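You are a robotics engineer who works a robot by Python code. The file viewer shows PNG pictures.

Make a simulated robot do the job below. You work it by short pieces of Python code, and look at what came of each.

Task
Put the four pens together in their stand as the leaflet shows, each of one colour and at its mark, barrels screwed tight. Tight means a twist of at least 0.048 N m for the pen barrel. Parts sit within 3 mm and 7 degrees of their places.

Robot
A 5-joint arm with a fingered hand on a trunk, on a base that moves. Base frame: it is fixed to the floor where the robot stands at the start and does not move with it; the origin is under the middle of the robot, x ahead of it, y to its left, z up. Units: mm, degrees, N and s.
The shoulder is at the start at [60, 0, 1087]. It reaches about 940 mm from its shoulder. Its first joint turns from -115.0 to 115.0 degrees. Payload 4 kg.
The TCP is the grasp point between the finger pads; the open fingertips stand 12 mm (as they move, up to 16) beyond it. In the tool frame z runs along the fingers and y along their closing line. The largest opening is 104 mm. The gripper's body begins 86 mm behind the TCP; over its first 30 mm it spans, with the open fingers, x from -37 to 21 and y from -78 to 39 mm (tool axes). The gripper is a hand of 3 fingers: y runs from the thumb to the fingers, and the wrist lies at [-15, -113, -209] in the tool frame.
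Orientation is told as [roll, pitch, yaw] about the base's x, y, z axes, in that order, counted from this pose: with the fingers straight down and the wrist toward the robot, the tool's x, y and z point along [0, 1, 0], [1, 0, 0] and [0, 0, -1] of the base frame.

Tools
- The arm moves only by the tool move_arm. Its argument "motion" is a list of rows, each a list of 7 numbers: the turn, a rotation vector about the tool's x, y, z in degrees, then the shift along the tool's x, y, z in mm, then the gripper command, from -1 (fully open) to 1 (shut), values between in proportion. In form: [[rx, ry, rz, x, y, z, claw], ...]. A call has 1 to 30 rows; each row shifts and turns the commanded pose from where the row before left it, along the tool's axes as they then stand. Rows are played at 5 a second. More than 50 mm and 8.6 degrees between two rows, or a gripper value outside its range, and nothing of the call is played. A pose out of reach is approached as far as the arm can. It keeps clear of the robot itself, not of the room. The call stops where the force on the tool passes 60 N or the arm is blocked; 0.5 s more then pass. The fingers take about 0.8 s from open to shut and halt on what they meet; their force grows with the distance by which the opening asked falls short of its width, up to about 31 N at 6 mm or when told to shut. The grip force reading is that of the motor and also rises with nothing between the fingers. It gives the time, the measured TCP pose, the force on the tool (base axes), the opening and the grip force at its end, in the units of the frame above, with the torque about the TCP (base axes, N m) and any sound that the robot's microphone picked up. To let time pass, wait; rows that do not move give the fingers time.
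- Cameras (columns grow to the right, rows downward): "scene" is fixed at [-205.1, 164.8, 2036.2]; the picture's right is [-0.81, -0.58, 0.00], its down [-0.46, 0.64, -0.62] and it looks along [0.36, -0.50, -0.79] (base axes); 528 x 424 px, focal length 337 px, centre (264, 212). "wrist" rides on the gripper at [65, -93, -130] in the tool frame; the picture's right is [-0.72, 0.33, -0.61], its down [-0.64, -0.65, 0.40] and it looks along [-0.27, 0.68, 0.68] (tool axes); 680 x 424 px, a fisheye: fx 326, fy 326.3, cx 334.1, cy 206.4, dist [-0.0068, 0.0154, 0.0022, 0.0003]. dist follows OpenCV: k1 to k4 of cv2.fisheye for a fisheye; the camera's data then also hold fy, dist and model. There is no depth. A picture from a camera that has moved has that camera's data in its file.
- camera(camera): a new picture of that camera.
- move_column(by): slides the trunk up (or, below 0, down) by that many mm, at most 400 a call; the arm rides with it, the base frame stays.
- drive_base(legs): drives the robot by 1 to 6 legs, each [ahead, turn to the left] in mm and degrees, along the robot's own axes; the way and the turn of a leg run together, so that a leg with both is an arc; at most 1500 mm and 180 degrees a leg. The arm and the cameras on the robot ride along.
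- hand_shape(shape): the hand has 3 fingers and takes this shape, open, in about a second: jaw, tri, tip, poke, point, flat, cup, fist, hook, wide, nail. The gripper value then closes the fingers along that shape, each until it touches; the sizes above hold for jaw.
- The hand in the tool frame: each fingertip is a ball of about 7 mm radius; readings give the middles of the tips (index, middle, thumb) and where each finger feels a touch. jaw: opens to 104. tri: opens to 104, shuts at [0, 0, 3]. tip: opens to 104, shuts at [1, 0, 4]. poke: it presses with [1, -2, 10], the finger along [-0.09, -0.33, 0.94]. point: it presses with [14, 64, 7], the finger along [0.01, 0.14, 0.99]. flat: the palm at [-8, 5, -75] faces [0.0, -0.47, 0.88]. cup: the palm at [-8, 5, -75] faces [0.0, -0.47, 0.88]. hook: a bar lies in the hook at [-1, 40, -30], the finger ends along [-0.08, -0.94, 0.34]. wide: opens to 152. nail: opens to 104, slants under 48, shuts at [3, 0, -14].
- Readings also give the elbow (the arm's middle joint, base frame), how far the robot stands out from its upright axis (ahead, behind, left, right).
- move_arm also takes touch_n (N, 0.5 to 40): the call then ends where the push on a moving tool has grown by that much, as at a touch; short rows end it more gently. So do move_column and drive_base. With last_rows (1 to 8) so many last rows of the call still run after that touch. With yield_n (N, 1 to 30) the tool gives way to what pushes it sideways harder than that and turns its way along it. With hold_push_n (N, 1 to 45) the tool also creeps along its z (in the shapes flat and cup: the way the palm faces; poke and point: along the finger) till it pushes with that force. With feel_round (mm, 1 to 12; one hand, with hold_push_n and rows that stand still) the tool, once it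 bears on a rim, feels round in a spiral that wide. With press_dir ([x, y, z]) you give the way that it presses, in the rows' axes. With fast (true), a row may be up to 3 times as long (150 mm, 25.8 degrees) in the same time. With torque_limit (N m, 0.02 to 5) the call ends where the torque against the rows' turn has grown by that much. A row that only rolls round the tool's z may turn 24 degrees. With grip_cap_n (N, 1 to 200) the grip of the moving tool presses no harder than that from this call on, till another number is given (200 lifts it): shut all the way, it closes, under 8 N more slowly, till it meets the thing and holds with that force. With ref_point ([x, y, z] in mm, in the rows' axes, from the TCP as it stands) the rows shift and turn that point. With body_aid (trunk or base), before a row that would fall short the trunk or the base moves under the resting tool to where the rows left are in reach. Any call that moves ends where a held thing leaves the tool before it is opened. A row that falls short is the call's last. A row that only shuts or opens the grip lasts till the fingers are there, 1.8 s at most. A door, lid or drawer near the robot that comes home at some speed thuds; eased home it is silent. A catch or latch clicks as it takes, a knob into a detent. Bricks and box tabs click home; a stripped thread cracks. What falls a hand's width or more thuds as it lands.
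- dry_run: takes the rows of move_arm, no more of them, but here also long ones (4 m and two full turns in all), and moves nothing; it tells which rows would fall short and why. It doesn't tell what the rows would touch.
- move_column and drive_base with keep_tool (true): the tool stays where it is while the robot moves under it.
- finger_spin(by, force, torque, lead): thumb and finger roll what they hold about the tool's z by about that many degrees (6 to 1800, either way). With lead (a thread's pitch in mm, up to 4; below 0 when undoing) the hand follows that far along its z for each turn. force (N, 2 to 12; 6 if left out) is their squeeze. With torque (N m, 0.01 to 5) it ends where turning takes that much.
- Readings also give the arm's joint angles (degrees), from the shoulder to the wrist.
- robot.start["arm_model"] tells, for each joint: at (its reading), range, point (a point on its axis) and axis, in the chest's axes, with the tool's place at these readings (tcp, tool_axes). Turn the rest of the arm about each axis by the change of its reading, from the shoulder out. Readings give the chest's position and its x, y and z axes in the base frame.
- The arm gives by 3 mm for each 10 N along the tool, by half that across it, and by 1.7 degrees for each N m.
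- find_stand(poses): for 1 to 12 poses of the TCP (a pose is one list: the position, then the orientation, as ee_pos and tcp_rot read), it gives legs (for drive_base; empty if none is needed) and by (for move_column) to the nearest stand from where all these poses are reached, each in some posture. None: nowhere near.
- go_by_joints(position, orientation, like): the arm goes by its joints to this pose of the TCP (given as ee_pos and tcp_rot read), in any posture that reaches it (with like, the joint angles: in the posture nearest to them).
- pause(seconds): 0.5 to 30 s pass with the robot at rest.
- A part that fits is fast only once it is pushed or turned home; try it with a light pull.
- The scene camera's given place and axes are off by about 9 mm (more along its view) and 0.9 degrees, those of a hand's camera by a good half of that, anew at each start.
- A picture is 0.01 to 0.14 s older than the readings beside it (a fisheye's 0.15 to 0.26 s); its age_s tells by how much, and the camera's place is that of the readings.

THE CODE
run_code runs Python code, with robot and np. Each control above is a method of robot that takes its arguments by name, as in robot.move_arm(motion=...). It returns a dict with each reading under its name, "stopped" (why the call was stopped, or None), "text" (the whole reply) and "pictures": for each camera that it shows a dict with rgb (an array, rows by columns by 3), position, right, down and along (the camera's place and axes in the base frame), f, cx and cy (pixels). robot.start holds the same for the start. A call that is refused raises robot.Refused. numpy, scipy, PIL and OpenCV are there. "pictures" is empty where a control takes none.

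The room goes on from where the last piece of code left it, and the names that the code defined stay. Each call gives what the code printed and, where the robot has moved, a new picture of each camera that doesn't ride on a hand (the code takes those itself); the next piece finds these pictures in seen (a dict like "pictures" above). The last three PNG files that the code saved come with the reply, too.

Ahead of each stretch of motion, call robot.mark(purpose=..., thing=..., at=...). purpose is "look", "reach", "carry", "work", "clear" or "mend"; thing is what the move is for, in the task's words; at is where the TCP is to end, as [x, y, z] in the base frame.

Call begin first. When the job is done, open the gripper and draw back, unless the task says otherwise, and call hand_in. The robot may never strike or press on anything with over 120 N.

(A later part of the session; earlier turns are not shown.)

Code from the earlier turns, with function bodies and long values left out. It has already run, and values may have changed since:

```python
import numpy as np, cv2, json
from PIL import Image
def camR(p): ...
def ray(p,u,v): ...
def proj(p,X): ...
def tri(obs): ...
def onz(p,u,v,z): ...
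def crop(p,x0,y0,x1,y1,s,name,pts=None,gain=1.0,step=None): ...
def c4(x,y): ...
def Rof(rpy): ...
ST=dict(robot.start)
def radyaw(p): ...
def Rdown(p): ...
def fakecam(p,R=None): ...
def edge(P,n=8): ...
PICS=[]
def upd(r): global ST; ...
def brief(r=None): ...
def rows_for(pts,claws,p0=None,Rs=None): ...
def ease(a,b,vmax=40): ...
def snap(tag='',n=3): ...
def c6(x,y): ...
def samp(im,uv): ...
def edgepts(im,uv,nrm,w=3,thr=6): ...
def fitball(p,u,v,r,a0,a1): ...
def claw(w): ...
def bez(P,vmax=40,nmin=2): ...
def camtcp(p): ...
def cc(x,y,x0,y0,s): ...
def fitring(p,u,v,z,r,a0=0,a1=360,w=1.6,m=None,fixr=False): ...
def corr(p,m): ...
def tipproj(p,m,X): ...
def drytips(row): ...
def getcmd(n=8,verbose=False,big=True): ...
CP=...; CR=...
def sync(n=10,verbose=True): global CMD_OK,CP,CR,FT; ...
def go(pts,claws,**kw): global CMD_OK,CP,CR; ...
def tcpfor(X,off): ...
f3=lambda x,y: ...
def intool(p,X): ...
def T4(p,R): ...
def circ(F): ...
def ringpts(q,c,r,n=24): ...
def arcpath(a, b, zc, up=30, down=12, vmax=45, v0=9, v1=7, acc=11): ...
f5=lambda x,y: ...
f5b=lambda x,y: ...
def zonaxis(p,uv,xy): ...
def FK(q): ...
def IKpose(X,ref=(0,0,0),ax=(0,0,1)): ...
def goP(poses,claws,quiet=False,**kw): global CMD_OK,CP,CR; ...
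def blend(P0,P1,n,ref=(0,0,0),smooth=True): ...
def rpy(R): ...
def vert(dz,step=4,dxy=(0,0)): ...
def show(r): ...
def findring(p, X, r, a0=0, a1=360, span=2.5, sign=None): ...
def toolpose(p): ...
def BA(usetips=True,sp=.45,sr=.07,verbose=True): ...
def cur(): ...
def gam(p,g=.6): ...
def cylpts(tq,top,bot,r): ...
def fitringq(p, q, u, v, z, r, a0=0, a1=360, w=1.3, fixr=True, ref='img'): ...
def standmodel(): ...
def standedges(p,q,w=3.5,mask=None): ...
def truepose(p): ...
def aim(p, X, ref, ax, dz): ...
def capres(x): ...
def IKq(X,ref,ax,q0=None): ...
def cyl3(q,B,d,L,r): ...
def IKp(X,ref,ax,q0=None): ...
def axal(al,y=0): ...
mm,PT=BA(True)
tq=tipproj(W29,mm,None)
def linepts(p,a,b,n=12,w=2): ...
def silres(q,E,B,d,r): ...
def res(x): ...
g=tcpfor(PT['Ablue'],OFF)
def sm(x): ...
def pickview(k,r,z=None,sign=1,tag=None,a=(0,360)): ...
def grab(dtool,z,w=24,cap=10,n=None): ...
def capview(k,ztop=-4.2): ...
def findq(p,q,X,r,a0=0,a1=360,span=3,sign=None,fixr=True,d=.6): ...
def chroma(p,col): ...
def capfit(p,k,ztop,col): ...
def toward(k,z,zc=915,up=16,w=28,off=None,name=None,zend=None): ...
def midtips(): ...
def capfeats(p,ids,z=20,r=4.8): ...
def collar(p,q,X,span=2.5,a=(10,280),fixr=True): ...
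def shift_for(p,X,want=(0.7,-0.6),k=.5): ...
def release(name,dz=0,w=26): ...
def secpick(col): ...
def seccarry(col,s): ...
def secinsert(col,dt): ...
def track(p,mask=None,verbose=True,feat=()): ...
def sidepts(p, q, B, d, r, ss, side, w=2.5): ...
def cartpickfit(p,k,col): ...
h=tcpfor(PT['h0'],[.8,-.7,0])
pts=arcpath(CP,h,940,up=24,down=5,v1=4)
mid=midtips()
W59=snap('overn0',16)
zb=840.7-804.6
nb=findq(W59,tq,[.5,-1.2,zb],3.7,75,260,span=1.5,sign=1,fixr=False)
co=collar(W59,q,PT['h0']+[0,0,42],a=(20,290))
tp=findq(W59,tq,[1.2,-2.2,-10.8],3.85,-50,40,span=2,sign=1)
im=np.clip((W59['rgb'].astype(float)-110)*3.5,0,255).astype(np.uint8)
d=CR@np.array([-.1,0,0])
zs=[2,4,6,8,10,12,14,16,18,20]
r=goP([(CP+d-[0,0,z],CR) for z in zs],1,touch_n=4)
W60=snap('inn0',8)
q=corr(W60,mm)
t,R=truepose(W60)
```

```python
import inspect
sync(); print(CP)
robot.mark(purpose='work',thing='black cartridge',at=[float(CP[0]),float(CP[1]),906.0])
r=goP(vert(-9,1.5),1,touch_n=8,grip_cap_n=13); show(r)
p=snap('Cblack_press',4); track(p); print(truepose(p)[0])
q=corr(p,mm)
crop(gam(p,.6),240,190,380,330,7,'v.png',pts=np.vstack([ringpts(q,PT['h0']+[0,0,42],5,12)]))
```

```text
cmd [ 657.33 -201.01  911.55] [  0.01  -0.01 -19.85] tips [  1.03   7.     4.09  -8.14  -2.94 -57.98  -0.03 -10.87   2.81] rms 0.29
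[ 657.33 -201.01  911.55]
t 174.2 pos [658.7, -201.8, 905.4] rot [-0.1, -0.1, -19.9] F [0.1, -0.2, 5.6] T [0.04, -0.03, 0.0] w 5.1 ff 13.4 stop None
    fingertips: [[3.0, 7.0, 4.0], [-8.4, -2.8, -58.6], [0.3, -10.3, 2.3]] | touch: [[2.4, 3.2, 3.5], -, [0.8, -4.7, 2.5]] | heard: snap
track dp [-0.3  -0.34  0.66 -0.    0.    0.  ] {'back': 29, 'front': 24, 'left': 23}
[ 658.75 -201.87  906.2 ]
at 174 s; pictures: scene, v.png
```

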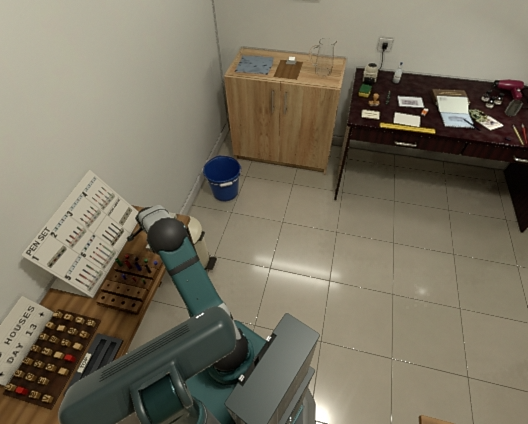

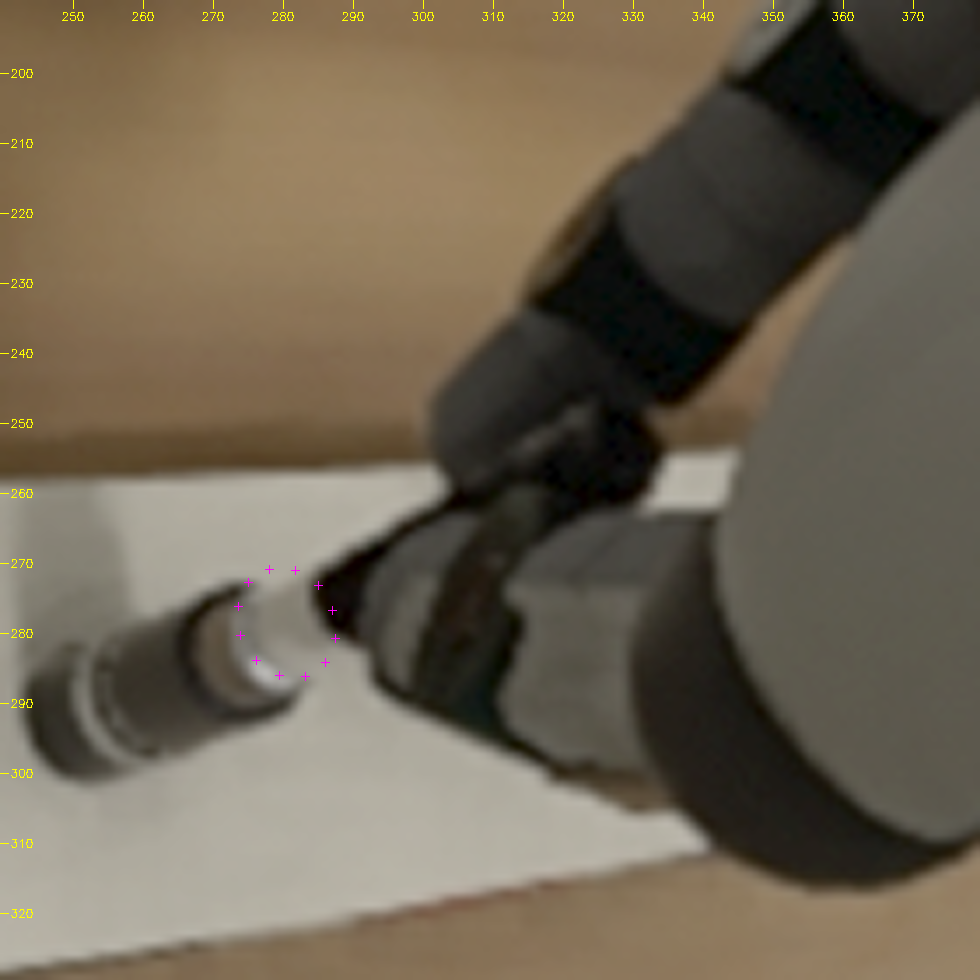

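```python
release('black cartridge',dz=3,w=22)
toward('Cred',864,zc=944,up=28,w=22,name='red cartridge',zend=841,off=[.3,-.6,0])
p=snap('overCred',5); B=cartpickfit(p,'Cred','red'); s=shift_for(p,B,want=(.7,-1.5))
```

```text
t 175.8 pos [657.1, -200.5, 906.5] rot [0.1, 0.2, -20.0] F [0.5, 0.1, -0.5] T [0.01, 0.0, -0.01] w 22.8 ff 0.1 stop None
    mean force: [-0.2, -0.02, -0.01] | fingertips: [[0.0, 18.2, 3.9], [-8.8, -4.0, -48.2], [0.3, -18.7, 2.5]]
t 178.7 pos [592.3, -37.2, 863.7] rot [-0.2, 0.3, -5.4] F [0.0, -0.5, -0.3] T [0.01, 0.02, -0.01] w 22.3 ff 0.1 stop None
    mean force: [-0.07, 0.21, 0.54] | fingertips: [[0.0, 18.2, 3.9], [-7.8, -3.9, -48.3], [0.3, -18.7, 2.5]]
hole [ -0.64   0.53 -28.1 ] 4.98 axis [-0.67  0.71  0.  ] r 4.16 12 6
in tool [ 0.51 -0.48 12.63] cmd-read(tool) [-0.46  0.8   0.03] shift [0.04 0.61]
at 179 s; pictures: scene, v.png
```

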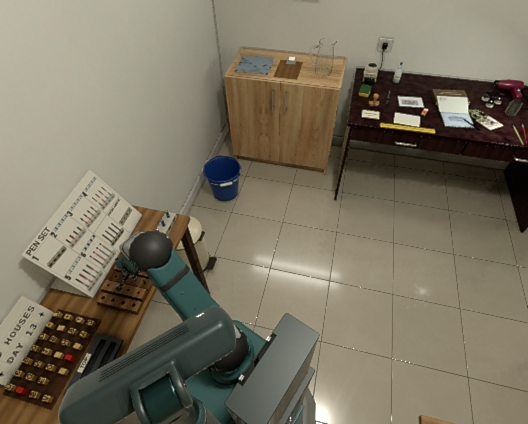

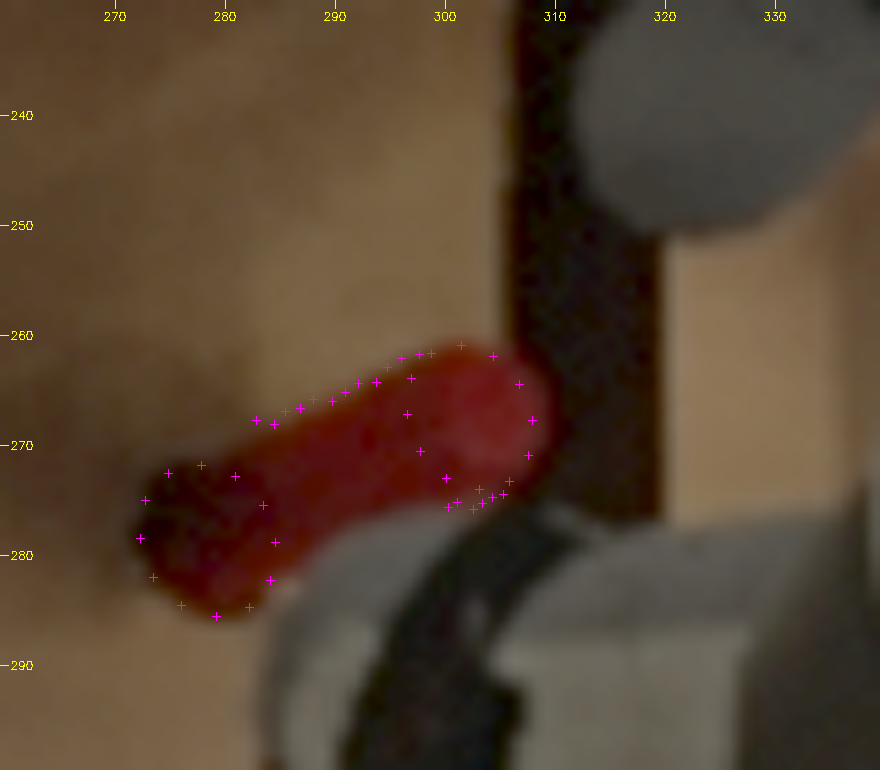

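```python
p=grab(s,840.8,w=18,cap=9)
zb=float(toolpose(p)[0][2]-804.6); print('zb',zb)
def carry_to(h,z,zc,name,off=(.8,-1,0),up=24,down=12,zend=None):
    g=tcpfor(PT[h],off); g[2]=z
    robot.mark(purpose='carry',thing=name,at=[float(g[0]),float(g[1]),float(zend or z)])
    pts=arcpath(CP,g,zc,up=up,down=down,v0=7,v1=4)
    r=go(pts+[pts[-1]]*2,1); show(r)
carry_to('h1',922,964,'red cartridge',zend=907)
p=snap('Cred_over',6); track(p); q=corr(p,mm); t,R=truepose(p); print('true',t)
c=collar(p,q,PT['h1']+[0,0,42],a=(20,290)); print('collar',c['c']-PT['h1'],{k:v for k,v in c.items() if k not in('c','pts','uv')}.keys())
Xn=t+R@np.array([.7,-1.5,zb]); print('nominal neck end',Xn-PT['h1'])
crop(gam(p,.6),235,245,315,315,12,'v.png',pts=np.vstack([ringpts(q,c['c'],5,12),ringpts(q,Xn,3.6,12)]))
```

```text
t 181.1 pos [593.2, -37.3, 841.0] rot [-0.1, 0.3, -5.4] F [0.1, -1.1, 0.2] T [-0.02, 0.01, -0.04] w 2.6 ff 9.6 stop None
    mean force: [0.19, -0.12, 0.46] | fingertips: [[1.2, 9.2, 4.5], [-8.5, -3.4, -52.1], [0.1, -9.0, 2.3]] | touch: [[0.4, 4.2, 4.1], -, [-0.4, -4.2, 3.1]]
read [592.46 -36.75 840.91] cmd [593.42 -37.11 840.8 ]
zb 36.31360913339256
t 184.5 pos [675.2, -249.3, 922.2] rot [-0.1, 0.3, -23.2] F [-0.5, -0.8, -0.6] T [-0.01, -0.02, -0.01] w 1.3 ff 8.6 stop None
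    mean force: [-0.05, 0.1, 0.36] | fingertips: [[1.2, 9.2, 4.5], [-8.6, -2.2, -59.0], [0.1, -9.0, 2.3]] | touch: [[-0.3, 3.9, 4.0], -, [0.2, -3.4, 3.1]]
track dp [ 0.31 -0.41 -0.7  -0.    0.    0.02] {'back': 56, 'front': 51, 'left': 23}
true [ 675.07 -248.83  921.47]
collar [-2.79  3.31 42.  ] dict_keys(['r', 'sd', 'n'])
nominal neck end [-1.3  -0.82 56.31]
at 185 s; pictures: scene, v.png
```

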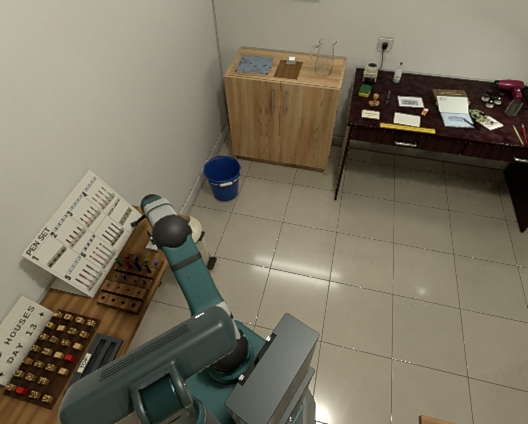

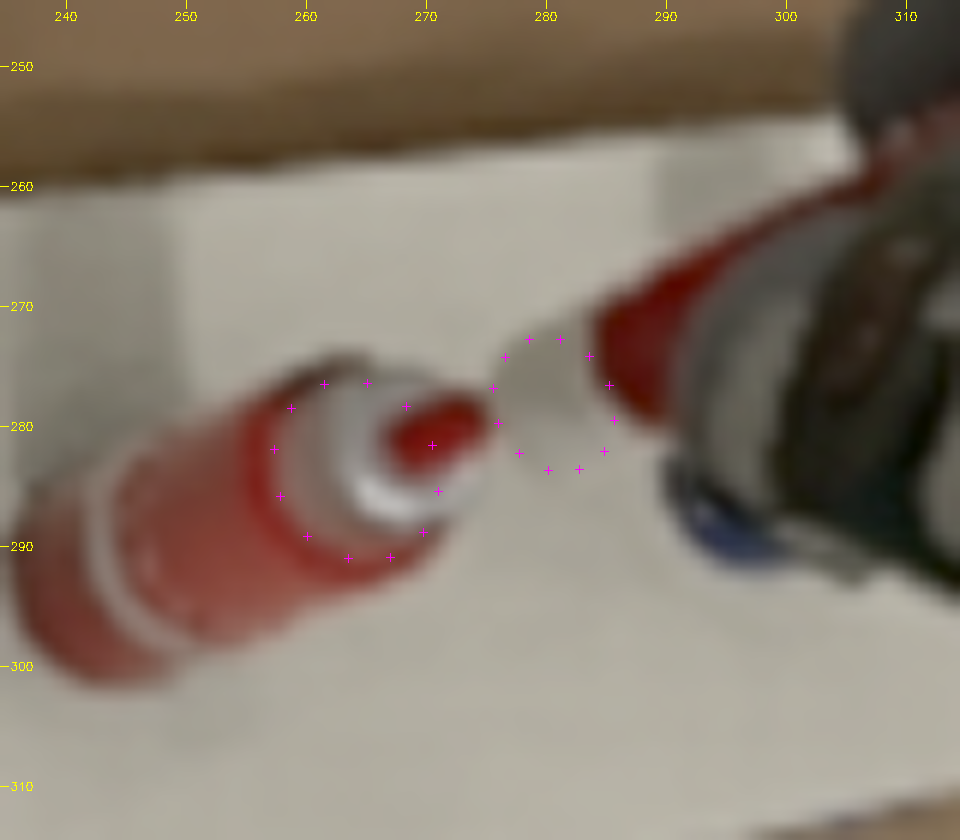

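```python
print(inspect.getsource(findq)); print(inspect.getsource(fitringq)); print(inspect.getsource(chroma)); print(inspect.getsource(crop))
Xc=onz(q,np.array([269.2,281.7]),PT['h1'][2]+42); Xnip=onz(q,np.array([272.2,279.8]),PT['h1'][2]+49.5)
print(Xc-PT['h1'],Xnip-PT['h1'])
im=p['rgb'].astype(float); g=np.clip((im-140)*4.5,0,255).astype(np.uint8)
crop(g,255,260,300,295,22,'v.png',pts=np.vstack([ringpts(q,Xc,5,12),ringpts(q,Xn,3.6,12),ringpts(q,Xnip,1.8,8)]))
```

```text
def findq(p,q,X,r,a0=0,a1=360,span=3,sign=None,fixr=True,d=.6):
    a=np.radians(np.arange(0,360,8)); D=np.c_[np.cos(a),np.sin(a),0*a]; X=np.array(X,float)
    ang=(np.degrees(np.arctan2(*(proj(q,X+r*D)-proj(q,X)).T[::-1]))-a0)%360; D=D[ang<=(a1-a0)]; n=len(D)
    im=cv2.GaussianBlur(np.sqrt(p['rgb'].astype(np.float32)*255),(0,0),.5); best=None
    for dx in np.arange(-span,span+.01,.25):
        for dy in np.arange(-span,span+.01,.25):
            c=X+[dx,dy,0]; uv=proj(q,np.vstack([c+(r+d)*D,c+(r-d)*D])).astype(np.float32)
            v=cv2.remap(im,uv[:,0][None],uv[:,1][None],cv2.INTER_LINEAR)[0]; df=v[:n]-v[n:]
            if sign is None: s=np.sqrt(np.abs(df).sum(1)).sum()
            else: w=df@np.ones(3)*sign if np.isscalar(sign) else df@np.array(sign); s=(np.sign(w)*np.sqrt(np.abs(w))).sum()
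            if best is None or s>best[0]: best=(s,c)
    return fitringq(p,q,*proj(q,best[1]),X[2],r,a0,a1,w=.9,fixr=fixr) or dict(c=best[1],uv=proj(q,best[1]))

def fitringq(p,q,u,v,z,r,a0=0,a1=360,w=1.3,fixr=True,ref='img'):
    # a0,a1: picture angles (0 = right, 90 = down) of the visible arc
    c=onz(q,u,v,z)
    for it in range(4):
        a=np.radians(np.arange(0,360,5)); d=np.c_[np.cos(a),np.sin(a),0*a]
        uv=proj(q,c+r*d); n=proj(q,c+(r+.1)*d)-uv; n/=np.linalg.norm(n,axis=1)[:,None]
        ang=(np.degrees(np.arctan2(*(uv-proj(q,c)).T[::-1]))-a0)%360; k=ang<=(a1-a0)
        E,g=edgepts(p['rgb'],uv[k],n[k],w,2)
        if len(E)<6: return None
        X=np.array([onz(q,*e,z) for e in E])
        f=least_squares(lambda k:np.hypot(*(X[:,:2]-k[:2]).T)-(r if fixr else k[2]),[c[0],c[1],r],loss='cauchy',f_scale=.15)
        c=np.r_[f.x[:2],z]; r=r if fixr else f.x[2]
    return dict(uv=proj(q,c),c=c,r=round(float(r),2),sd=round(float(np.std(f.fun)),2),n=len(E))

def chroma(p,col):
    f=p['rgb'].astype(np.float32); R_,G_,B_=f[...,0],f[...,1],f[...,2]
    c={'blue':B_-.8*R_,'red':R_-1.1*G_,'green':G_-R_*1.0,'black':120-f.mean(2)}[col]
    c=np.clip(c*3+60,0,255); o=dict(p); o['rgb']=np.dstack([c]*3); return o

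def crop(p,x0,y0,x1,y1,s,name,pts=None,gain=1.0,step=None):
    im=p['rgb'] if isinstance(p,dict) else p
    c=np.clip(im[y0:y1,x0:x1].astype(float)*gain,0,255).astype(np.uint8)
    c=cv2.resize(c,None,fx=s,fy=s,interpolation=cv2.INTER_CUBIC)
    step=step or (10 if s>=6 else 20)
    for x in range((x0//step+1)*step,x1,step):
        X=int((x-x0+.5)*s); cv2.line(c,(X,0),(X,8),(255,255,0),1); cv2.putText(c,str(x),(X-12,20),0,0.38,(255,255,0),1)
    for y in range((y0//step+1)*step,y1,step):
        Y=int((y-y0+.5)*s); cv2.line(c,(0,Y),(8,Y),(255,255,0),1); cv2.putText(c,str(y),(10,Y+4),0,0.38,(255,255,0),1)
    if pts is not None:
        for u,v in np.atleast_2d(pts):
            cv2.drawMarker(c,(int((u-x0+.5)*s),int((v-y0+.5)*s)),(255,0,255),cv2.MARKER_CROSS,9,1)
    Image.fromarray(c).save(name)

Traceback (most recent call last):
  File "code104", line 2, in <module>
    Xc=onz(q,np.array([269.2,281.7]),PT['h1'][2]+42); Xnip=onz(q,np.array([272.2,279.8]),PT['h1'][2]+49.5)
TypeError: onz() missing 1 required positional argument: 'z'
at 185 s; pictures: none, as the robot has not moved
```

```python
Xc=onz(q,269.2,281.7,PT['h1'][2]+42); Xnip=onz(q,272.2,279.8,PT['h1'][2]+49.5)
print(Xc-PT['h1'],Xnip-PT['h1'])
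im=p['rgb'].astype(float); g=np.clip((im-140)*4.5,0,255).astype(np.uint8)
crop(g,255,260,300,295,22,'v.png',pts=np.vstack([ringpts(q,Xc,5,12),ringpts(q,Xn,3.6,12),ringpts(q,Xnip,1.8,8)]))
crop(gam(p,.8),255,260,300,295,22,'v2.png',pts=np.vstack([ringpts(q,Xc,5,12),ringpts(q,Xn,3.6,12),ringpts(q,Xnip,1.8,8)]))
```

```text
[-0.57 -0.06 42.  ] [-1.37  1.59 49.5 ]
at 185 s; pictures: v.png, v2.png
```

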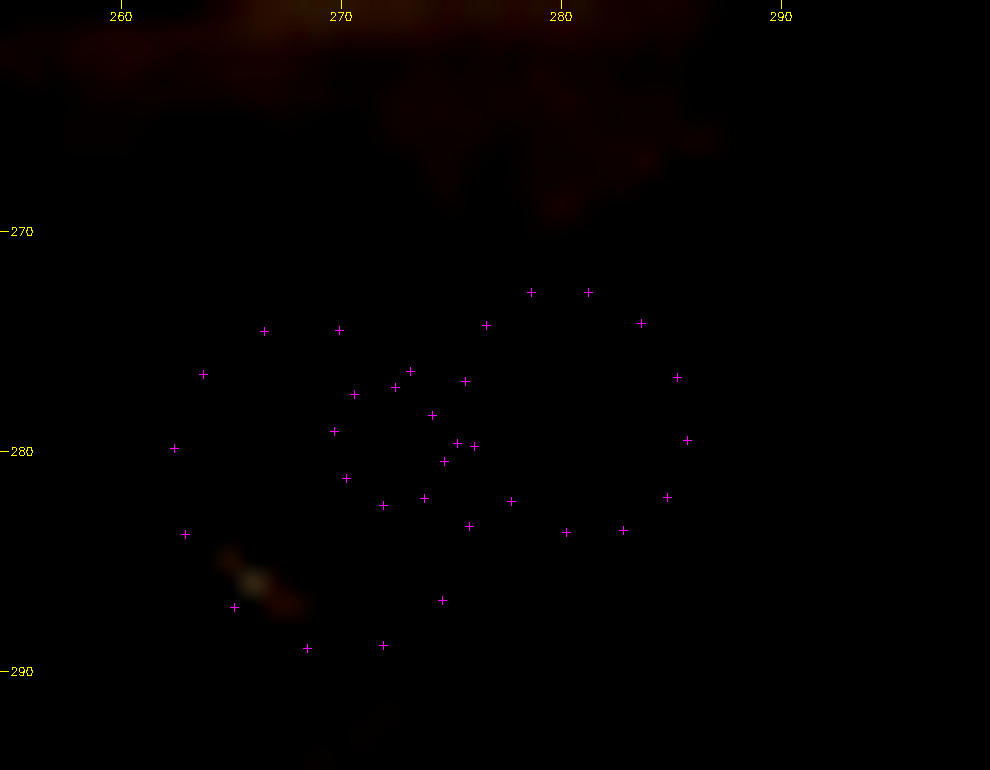

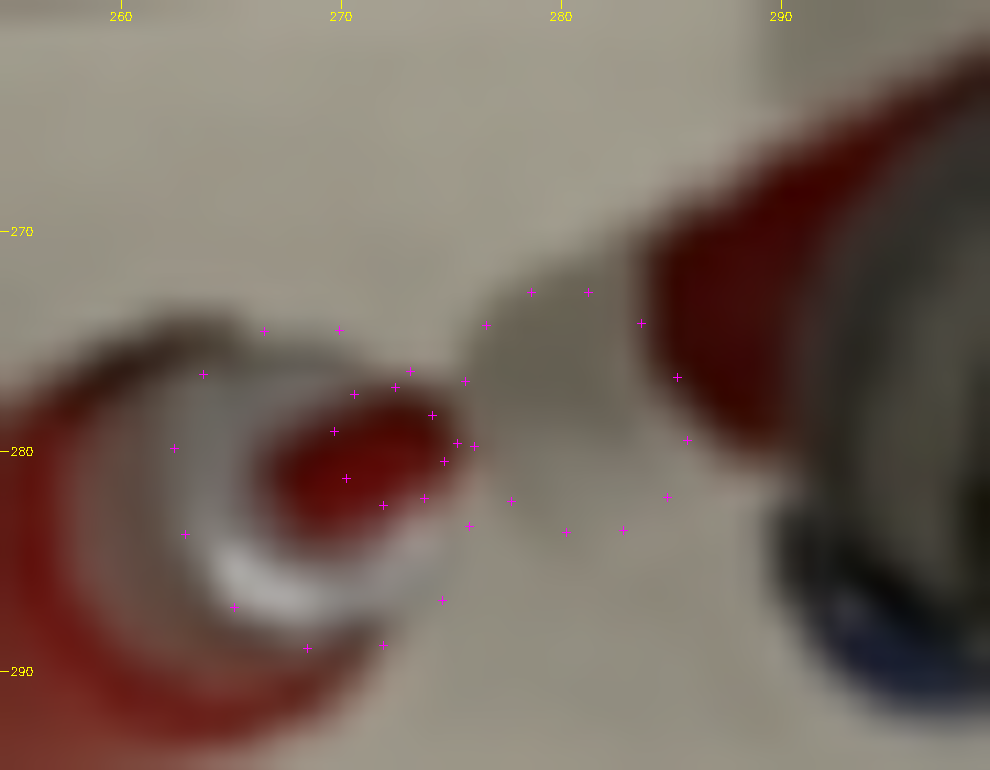

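```python
robot.mark(purpose='work',thing='red cartridge',at=[float(CP[0]),float(CP[1]),906.0])
r=goP(vert(-16,2,dxy=(.4,.35)),1,touch_n=4); show(r)
p=snap('Cred_touch',6); track(p); q=corr(p,mm); t,R=truepose(p); print('true',t)
Xn=t+R@np.array([.7,-1.5,zb]); print('nominal neck end',Xn-PT['h1'])
crop(gam(p,.7),245,245,325,315,12,'v.png',pts=np.vstack([ringpts(q,Xc,5,12),ringpts(q,Xn,3.6,12)]))
```

```text
t 186.6 pos [675.4, -248.1, 912.3] rot [0.0, 0.1, -23.1] F [-0.1, -0.5, 0.6] T [0.0, 0.0, -0.02] w 1.3 ff 8.8 stop stopped in row 8: the force on the tool changed by as much as was asked; the commanded pose now lies on the row's line, as far along as the tool got
    fingertips: [[1.2, 9.2, 4.5], [-8.6, -2.2, -59.0], [0.1, -9.0, 2.3]] | touch: [[-0.1, 4.8, 4.1], -, [0.1, -3.2, 2.9]] | stopped in row 8: the force on the tool changed by as much as was asked; the commanded pose now lies on the row's line, as far along as the tool got
track dp [ 0.21  0.74 -0.16  0.01  0.   -0.03] {'back': 53, 'front': 48, 'left': 23}
true [ 676.12 -247.3   912.28]
nominal neck end [-0.13  0.69 47.12]
at 187 s; pictures: scene, v.png
```

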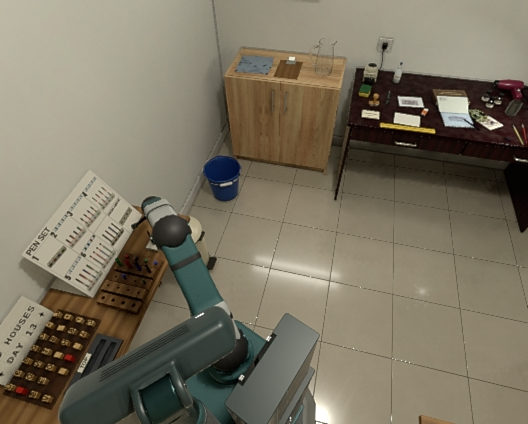

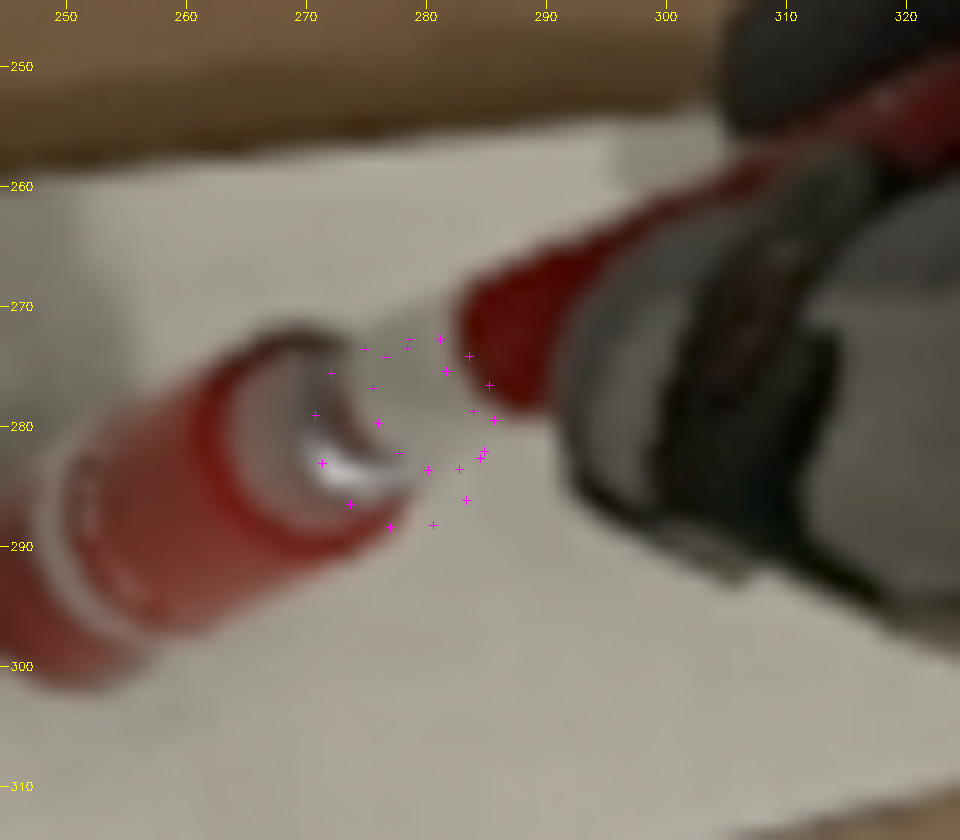

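```python
f1=fitringq(p,q,277.3,278.5,PT['h1'][2]+42,5,60,200)
print('collar',f1['c']-PT['h1'],f1)
f2=fitringq(p,q,279.5,276.8,Xn[2],3.7,100,270)
print('neck',f2['c']-PT['h1'],f2)
crop(gam(p,.8),255,260,300,295,22,'v2.png',pts=np.vstack([ringpts(q,f1['c'],5,12),ringpts(q,f2['c'],3.7,12)]))
crop(gam(p,.8),255,260,300,295,22,'v.png')
```

```text
collar [ 0.58  0.85 42.  ] {'uv': array([276.67, 278.92]), 'c': array([ 675.66, -245.9 ,  870.85]), 'r': 5.0, 'sd': 0.25, 'n': 20}
neck [ 0.52  2.28 47.12] {'uv': array([278.59, 276.62]), 'c': array([ 675.61, -244.47,  875.97]), 'r': 3.7, 'sd': 0.15, 'n': 31}
at 187 s; pictures: v2.png, v.png
```

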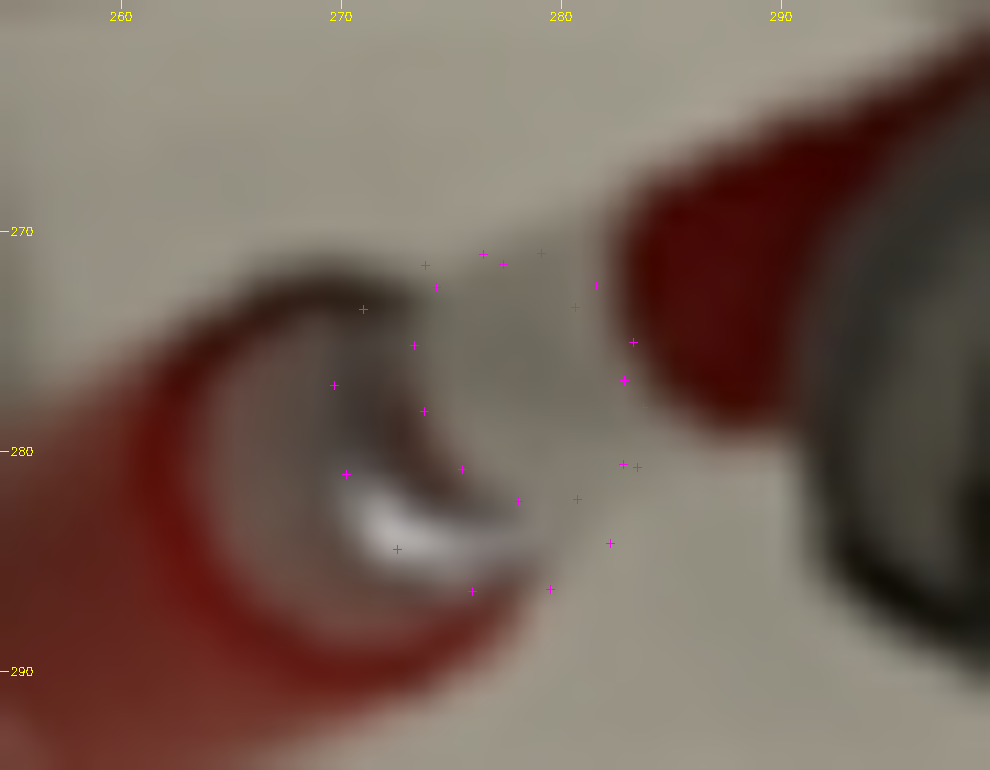

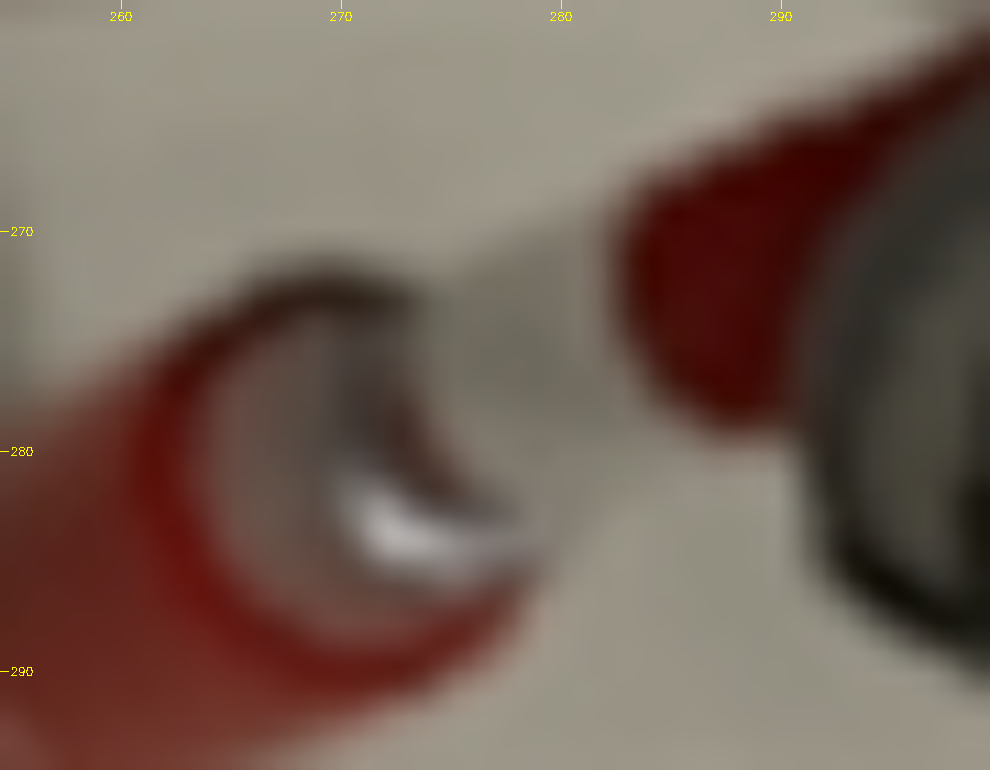

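```python
for i in range(len(PICS)-10,len(PICS)): print(i,PICS[i]['tag'],PICS[i]['st']['ee_pos'],PICS[i]['st']['time'])
pb=[x for x in PICS if abs(x['st']['time']-172.6)<.2][-1]
crop(gam(pb,.8),255,260,300,295,22,'v.png')
pb2=[x for x in PICS if x['tag']=='Cblack_press'][-1]
crop(gam(pb2,.8),255,260,300,295,22,'v2.png')
```

```text
67 overCblack [672.4, -5.6, 864.2] 165.1
68 grip [673.3, -7.2, 841.3] 167.5
69 overn0 [659.0, -200.6, 920.4] 170.5
70 overn0 [659.0, -200.6, 920.4] 170.5
71 inn0 [657.7, -201.8, 911.6] 172.6
72 Cblack_press [658.7, -201.8, 905.4] 174.2
73 overCred [592.3, -37.2, 863.7] 178.7
74 grip [593.2, -37.3, 841.0] 181.1
75 Cred_over [675.2, -249.3, 922.2] 184.5
76 Cred_touch [675.4, -248.1, 912.3] 186.6
at 187 s; pictures: v.png, v2.png
```

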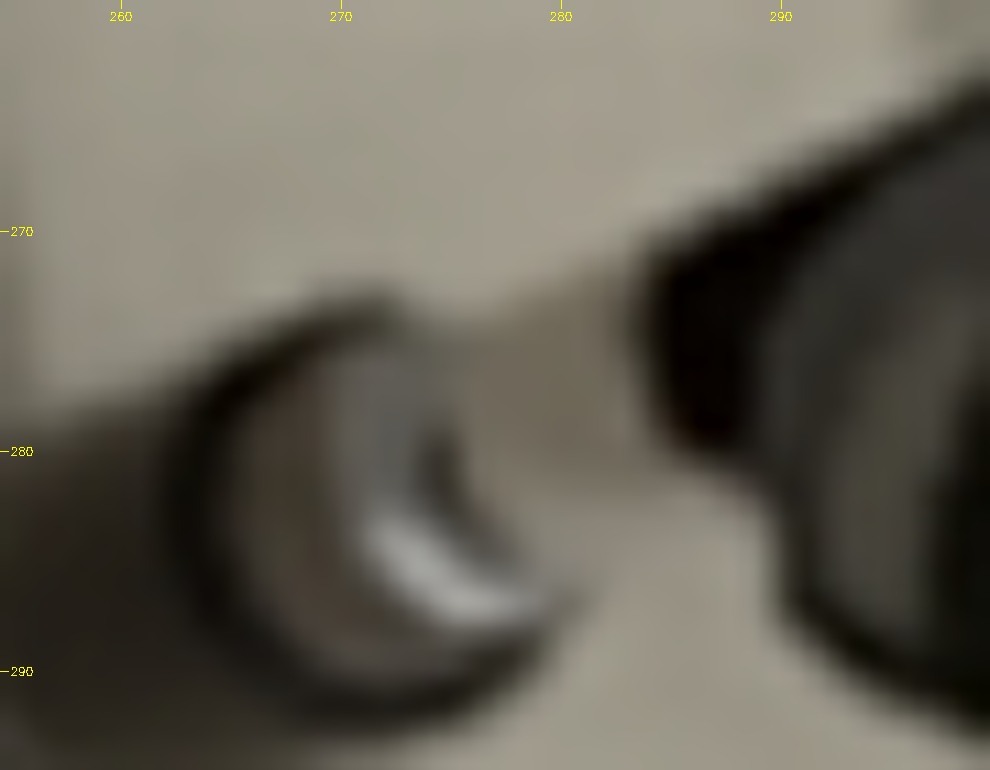

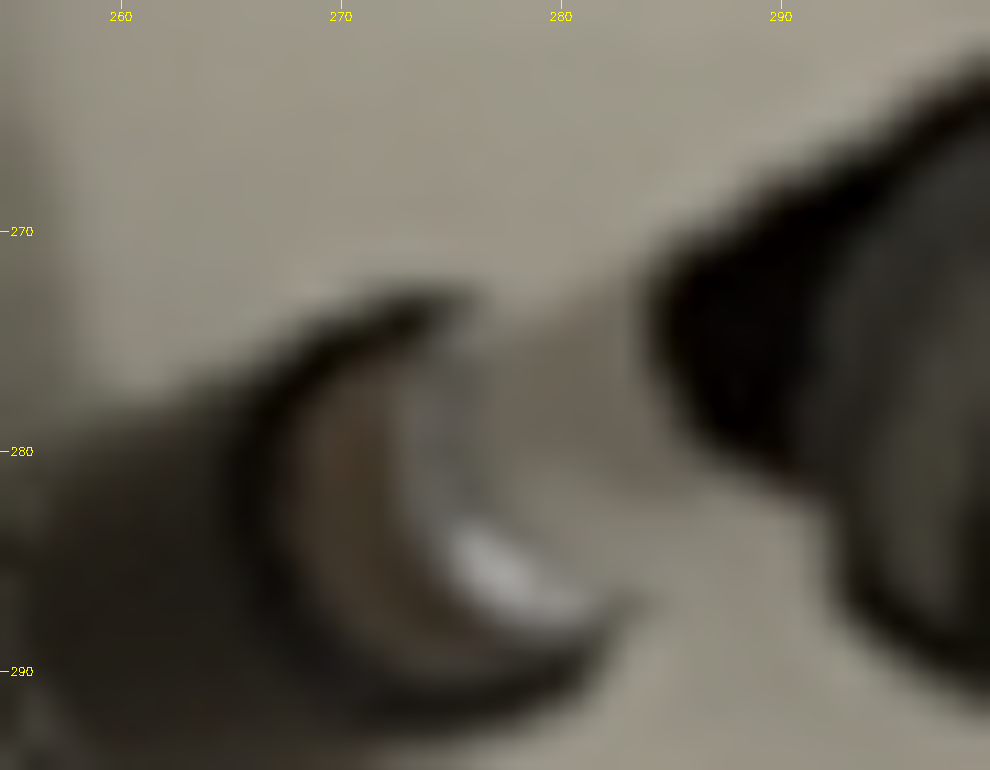

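```python
def neckfit(p,h,zb_,uvc,uvn,uvb):
    q=corr(p,mm); t,R=truepose(p); Xn=t+R@np.array([.7,-1.5,zb_]); H=PT[h]
    f0=fitringq(p,q,*uvb,H[2]+34.85,5.1,70,250,fixr=True)
    f1=fitringq(p,q,*uvc,H[2]+42,5,60,200); f2=fitringq(p,q,*uvn,Xn[2],3.7,100,270)
    print('collar base',f0['c']-H,f0['sd'],'top',f1['c']-H,f1['sd'],'neck',f2['c']-H,f2['sd'],'nominal',Xn-H)
    return f0,f1,f2
if 'dp' not in pb: track(pb)
a=neckfit(pb,'h0',36.1,(277.5,280.5),(281,278.5),(272,282.3))
b=neckfit(p,'h1',zb,(277,278.7),(279,276.7),(271,280.8))
for x in PICS[-8:]:
    print(x['tag'],toolpose(x)[0],truepose(x)[0] if 'dp' in x else None)
```

```text
collar base [-1.48  0.03 34.85] 0.08 top [-1.35  0.69 42.  ] 0.07 neck [-1.21  0.29 45.89] 0.27 nominal [-0.69 -0.23 45.89]
collar base [ 0.45  1.36 34.85] 0.12 top [ 0.58  0.86 42.  ] 0.24 neck [ 0.53  2.28 47.12] 0.14 nominal [-0.13  0.69 47.12]
overn0 [ 659.04 -200.21  920.69] [ 658.53 -200.21  920.58]
overn0 [ 659.04 -200.21  920.69] [ 658.54 -200.22  920.56]
inn0 [ 656.77 -201.62  910.86] [ 657.57 -201.59  910.84]
Cblack_press [ 659.06 -201.53  905.54] [ 658.75 -201.87  906.2 ]
overCred [592.05 -36.56 864.03] None
grip [592.46 -36.75 840.91] None
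Cred_over [ 674.76 -248.42  922.16] [ 675.07 -248.83  921.47]
Cred_touch [ 675.91 -248.04  912.44] [ 676.12 -247.3   912.28]
at 187 s; pictures: none, as the robot has not moved
```

```python
sync(); print(CP)
r=goP(vert(-9,1.5),1,touch_n=7,grip_cap_n=13); show(r)
p=snap('Cred_press',5); track(p); t,R=truepose(p); print(t)
q=corr(p,mm)
crop(gam(p,.8),245,245,325,315,12,'v.png')
```

```text
cmd [ 675.98 -247.84  912.47] [ -0.01  -0.   -23.1 ] tips [  0.91   9.03   4.15  -9.03  -2.08 -58.98  -0.06  -8.87   3.09] rms 0.26
[ 675.98 -247.84  912.47]
t 188.2 pos [676.9, -247.0, 902.7] rot [0.0, 0.1, -23.1] F [0.6, -0.3, 0.6] T [0.03, -0.01, -0.01] w 0.0 ff 12.9 stop None
    fingertips: [[3.2, -2.8, 0.0], [-8.6, -2.2, -59.0], [-7.2, 1.8, -0.9]]
track dp [-0.42 -0.4   0.68  0.01  0.   -0.02] {'back': 47, 'front': 45, 'left': 23}
[ 676.08 -247.26  903.44]
at 188 s; pictures: scene, v.png
```

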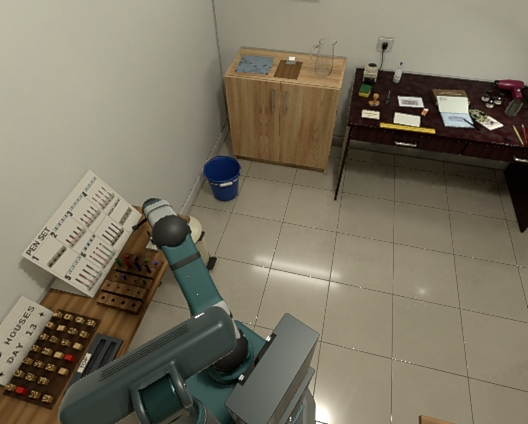

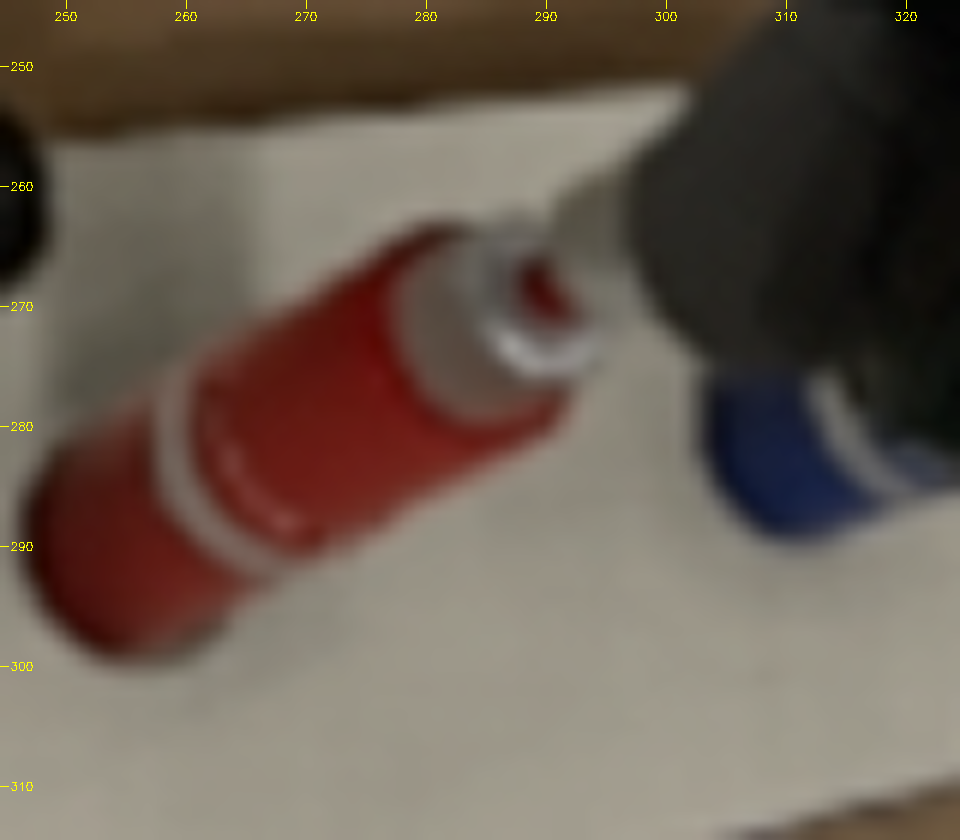

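```python
print(r['text'])
crop(gam(p,.6),220,170,420,330,5,'v.png',pts=np.vstack([proj(tq,ST['fingertips']),ringpts(q,PT['h1']+[0,0,42],5,12),ringpts(q,PT['h1']+[0,0,20],7,12),ringpts(q,PT['h1'],7,12)]))
Image.fromarray(gam(p,.6)['rgb'] if isinstance(gam(p,.6),dict) else gam(p,.6)).resize((1360,848),Image.BICUBIC).save('v2.png')
s_=robot.camera(camera='scene')['pictures']['scene']
crop(gam(s_,.7),110,190,210,290,9,'v3.png')
```

```text
time: 188.2
ee_pos: [676.9, -247.0, 902.7]
tcp_rot: [0.0, 0.1, -23.1]
contact_force: [0.6, -0.3, 0.6]
torque: [0.03, -0.01, -0.01]
gripper_width: 0.0
finger_force: 12.9
shape: tip
fingertips: [[3.2, -2.8, 0.0], [-8.6, -2.2, -59.0], [-7.2, 1.8, -0.9]]
joint angles: [23.2, 42.3, 0.0, 88.0, 0.0, 12.8, 0.0]
elbow: [295.1, -104.4, 1313.6]
joints allow a turn about the tool's z of: [0.0, 0.0]
trunk travel left (down, up): [-600.0, 390.0]
robot x, y, heading: [-1.5, -1.8, 0.2]
stands out: [720.0, 286.0, 326.0, 326.0]
chest position: [-0.8, -1.1, 1087.3]
chest axes: [[1.0, 0.0, -0.0001], [0.0, 1.0, 0.0], [0.0001, 0.0, 1.0]]
at 188 s; pictures: v.png, v2.png, v3.png
```

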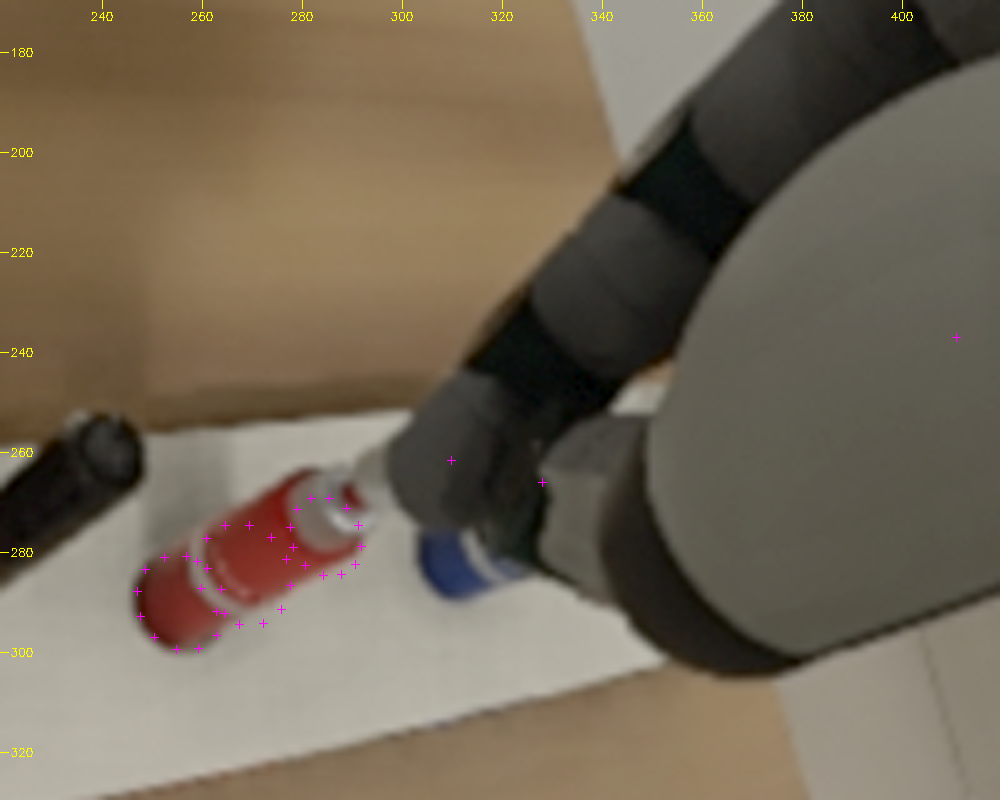

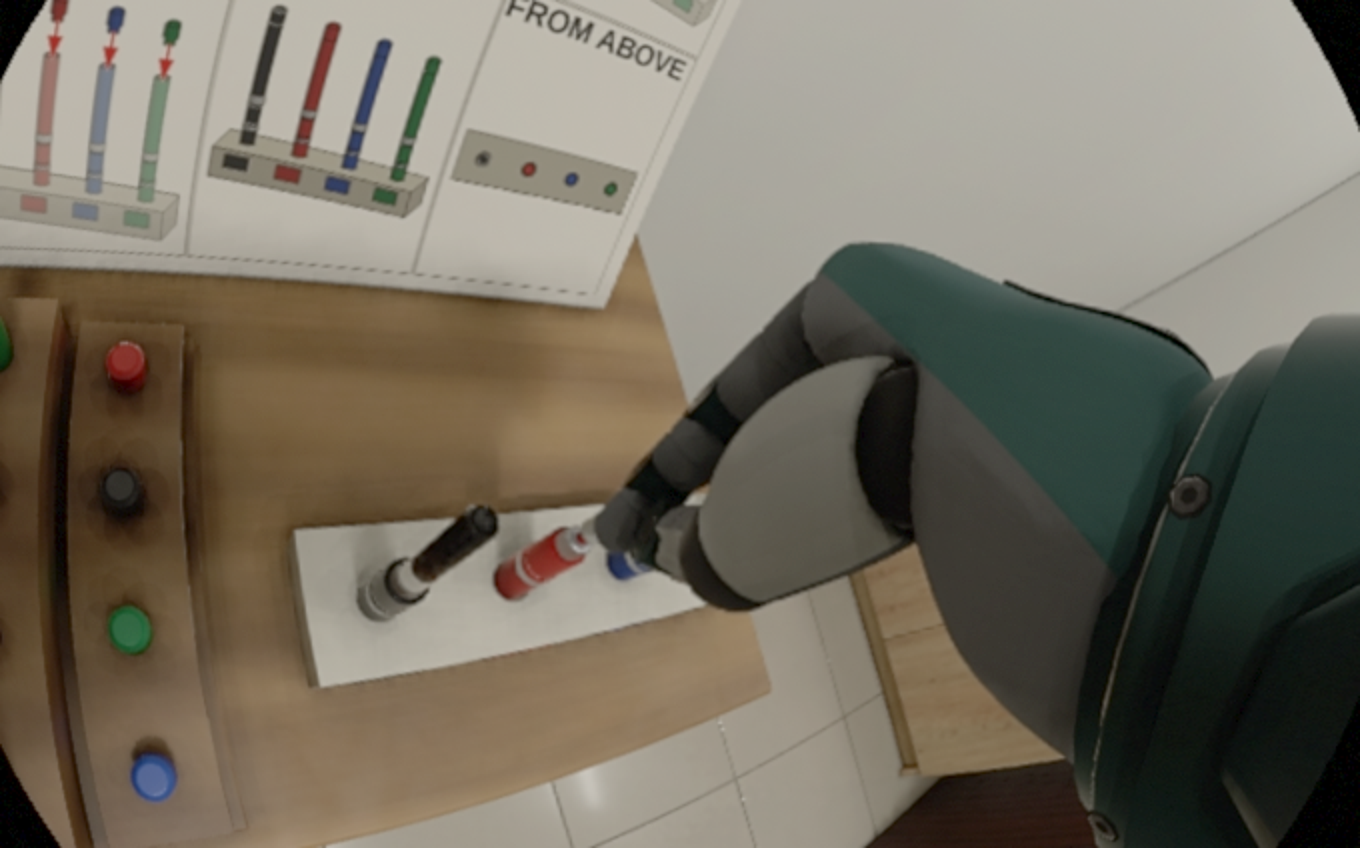

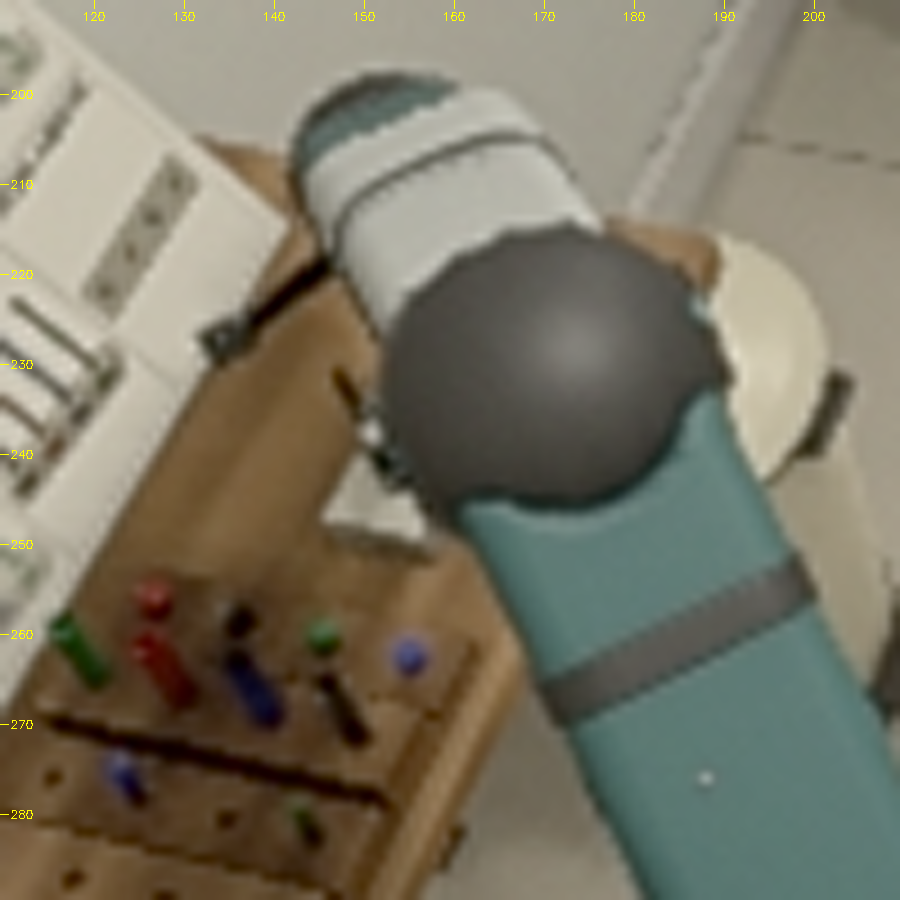

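```python
p2=snap('Cred_slip',10); track(p2); q=corr(p2,mm); t,R=truepose(p2); print(t)
print('diff',np.abs(p2['rgb'].astype(float)-p['rgb'])[250:300,240:330].mean())
H=PT['h1']
for nm,uv,z in [('collar top',(290,270.6),42),('collar base',(285,273),34.85)]:
    f=fitringq(p2,q,*uv,H[2]+z,5.05,60,230); print(nm,f['c']-H,f['uv'],f['sd'],'tool',R.T@(f['c']-t))
f=fitringq(p2,q,296.5,265,H[2]+48,3.7,130,280); print('neck',f['c']-H,f['uv'],f['sd'],'tool',R.T@(f['c']-t))
crop(gam(p2,.45),270,225,360,300,11,'v.png',pts=proj(tq,ST['fingertips']))
```

```text
track dp [-0.42 -0.4   0.69  0.01  0.   -0.02] {'back': 47, 'front': 45, 'left': 23}
[ 676.08 -247.26  903.44]
diff 0.5185185185185185
collar top [ 6.56 -3.13 42.  ] [289.96 268.14] 0.17 tool [-0.22  6.21 32.59]
collar base [ 5.77 -3.13 34.85] [284.16 272.09] 0.15 tool [-0.53  5.49 39.74]
neck [ 6.97 -3.31 48.  ] [295.29 265.12] 0.24 tool [-0.23  6.64 26.58]
at 188 s; pictures: v.png
```

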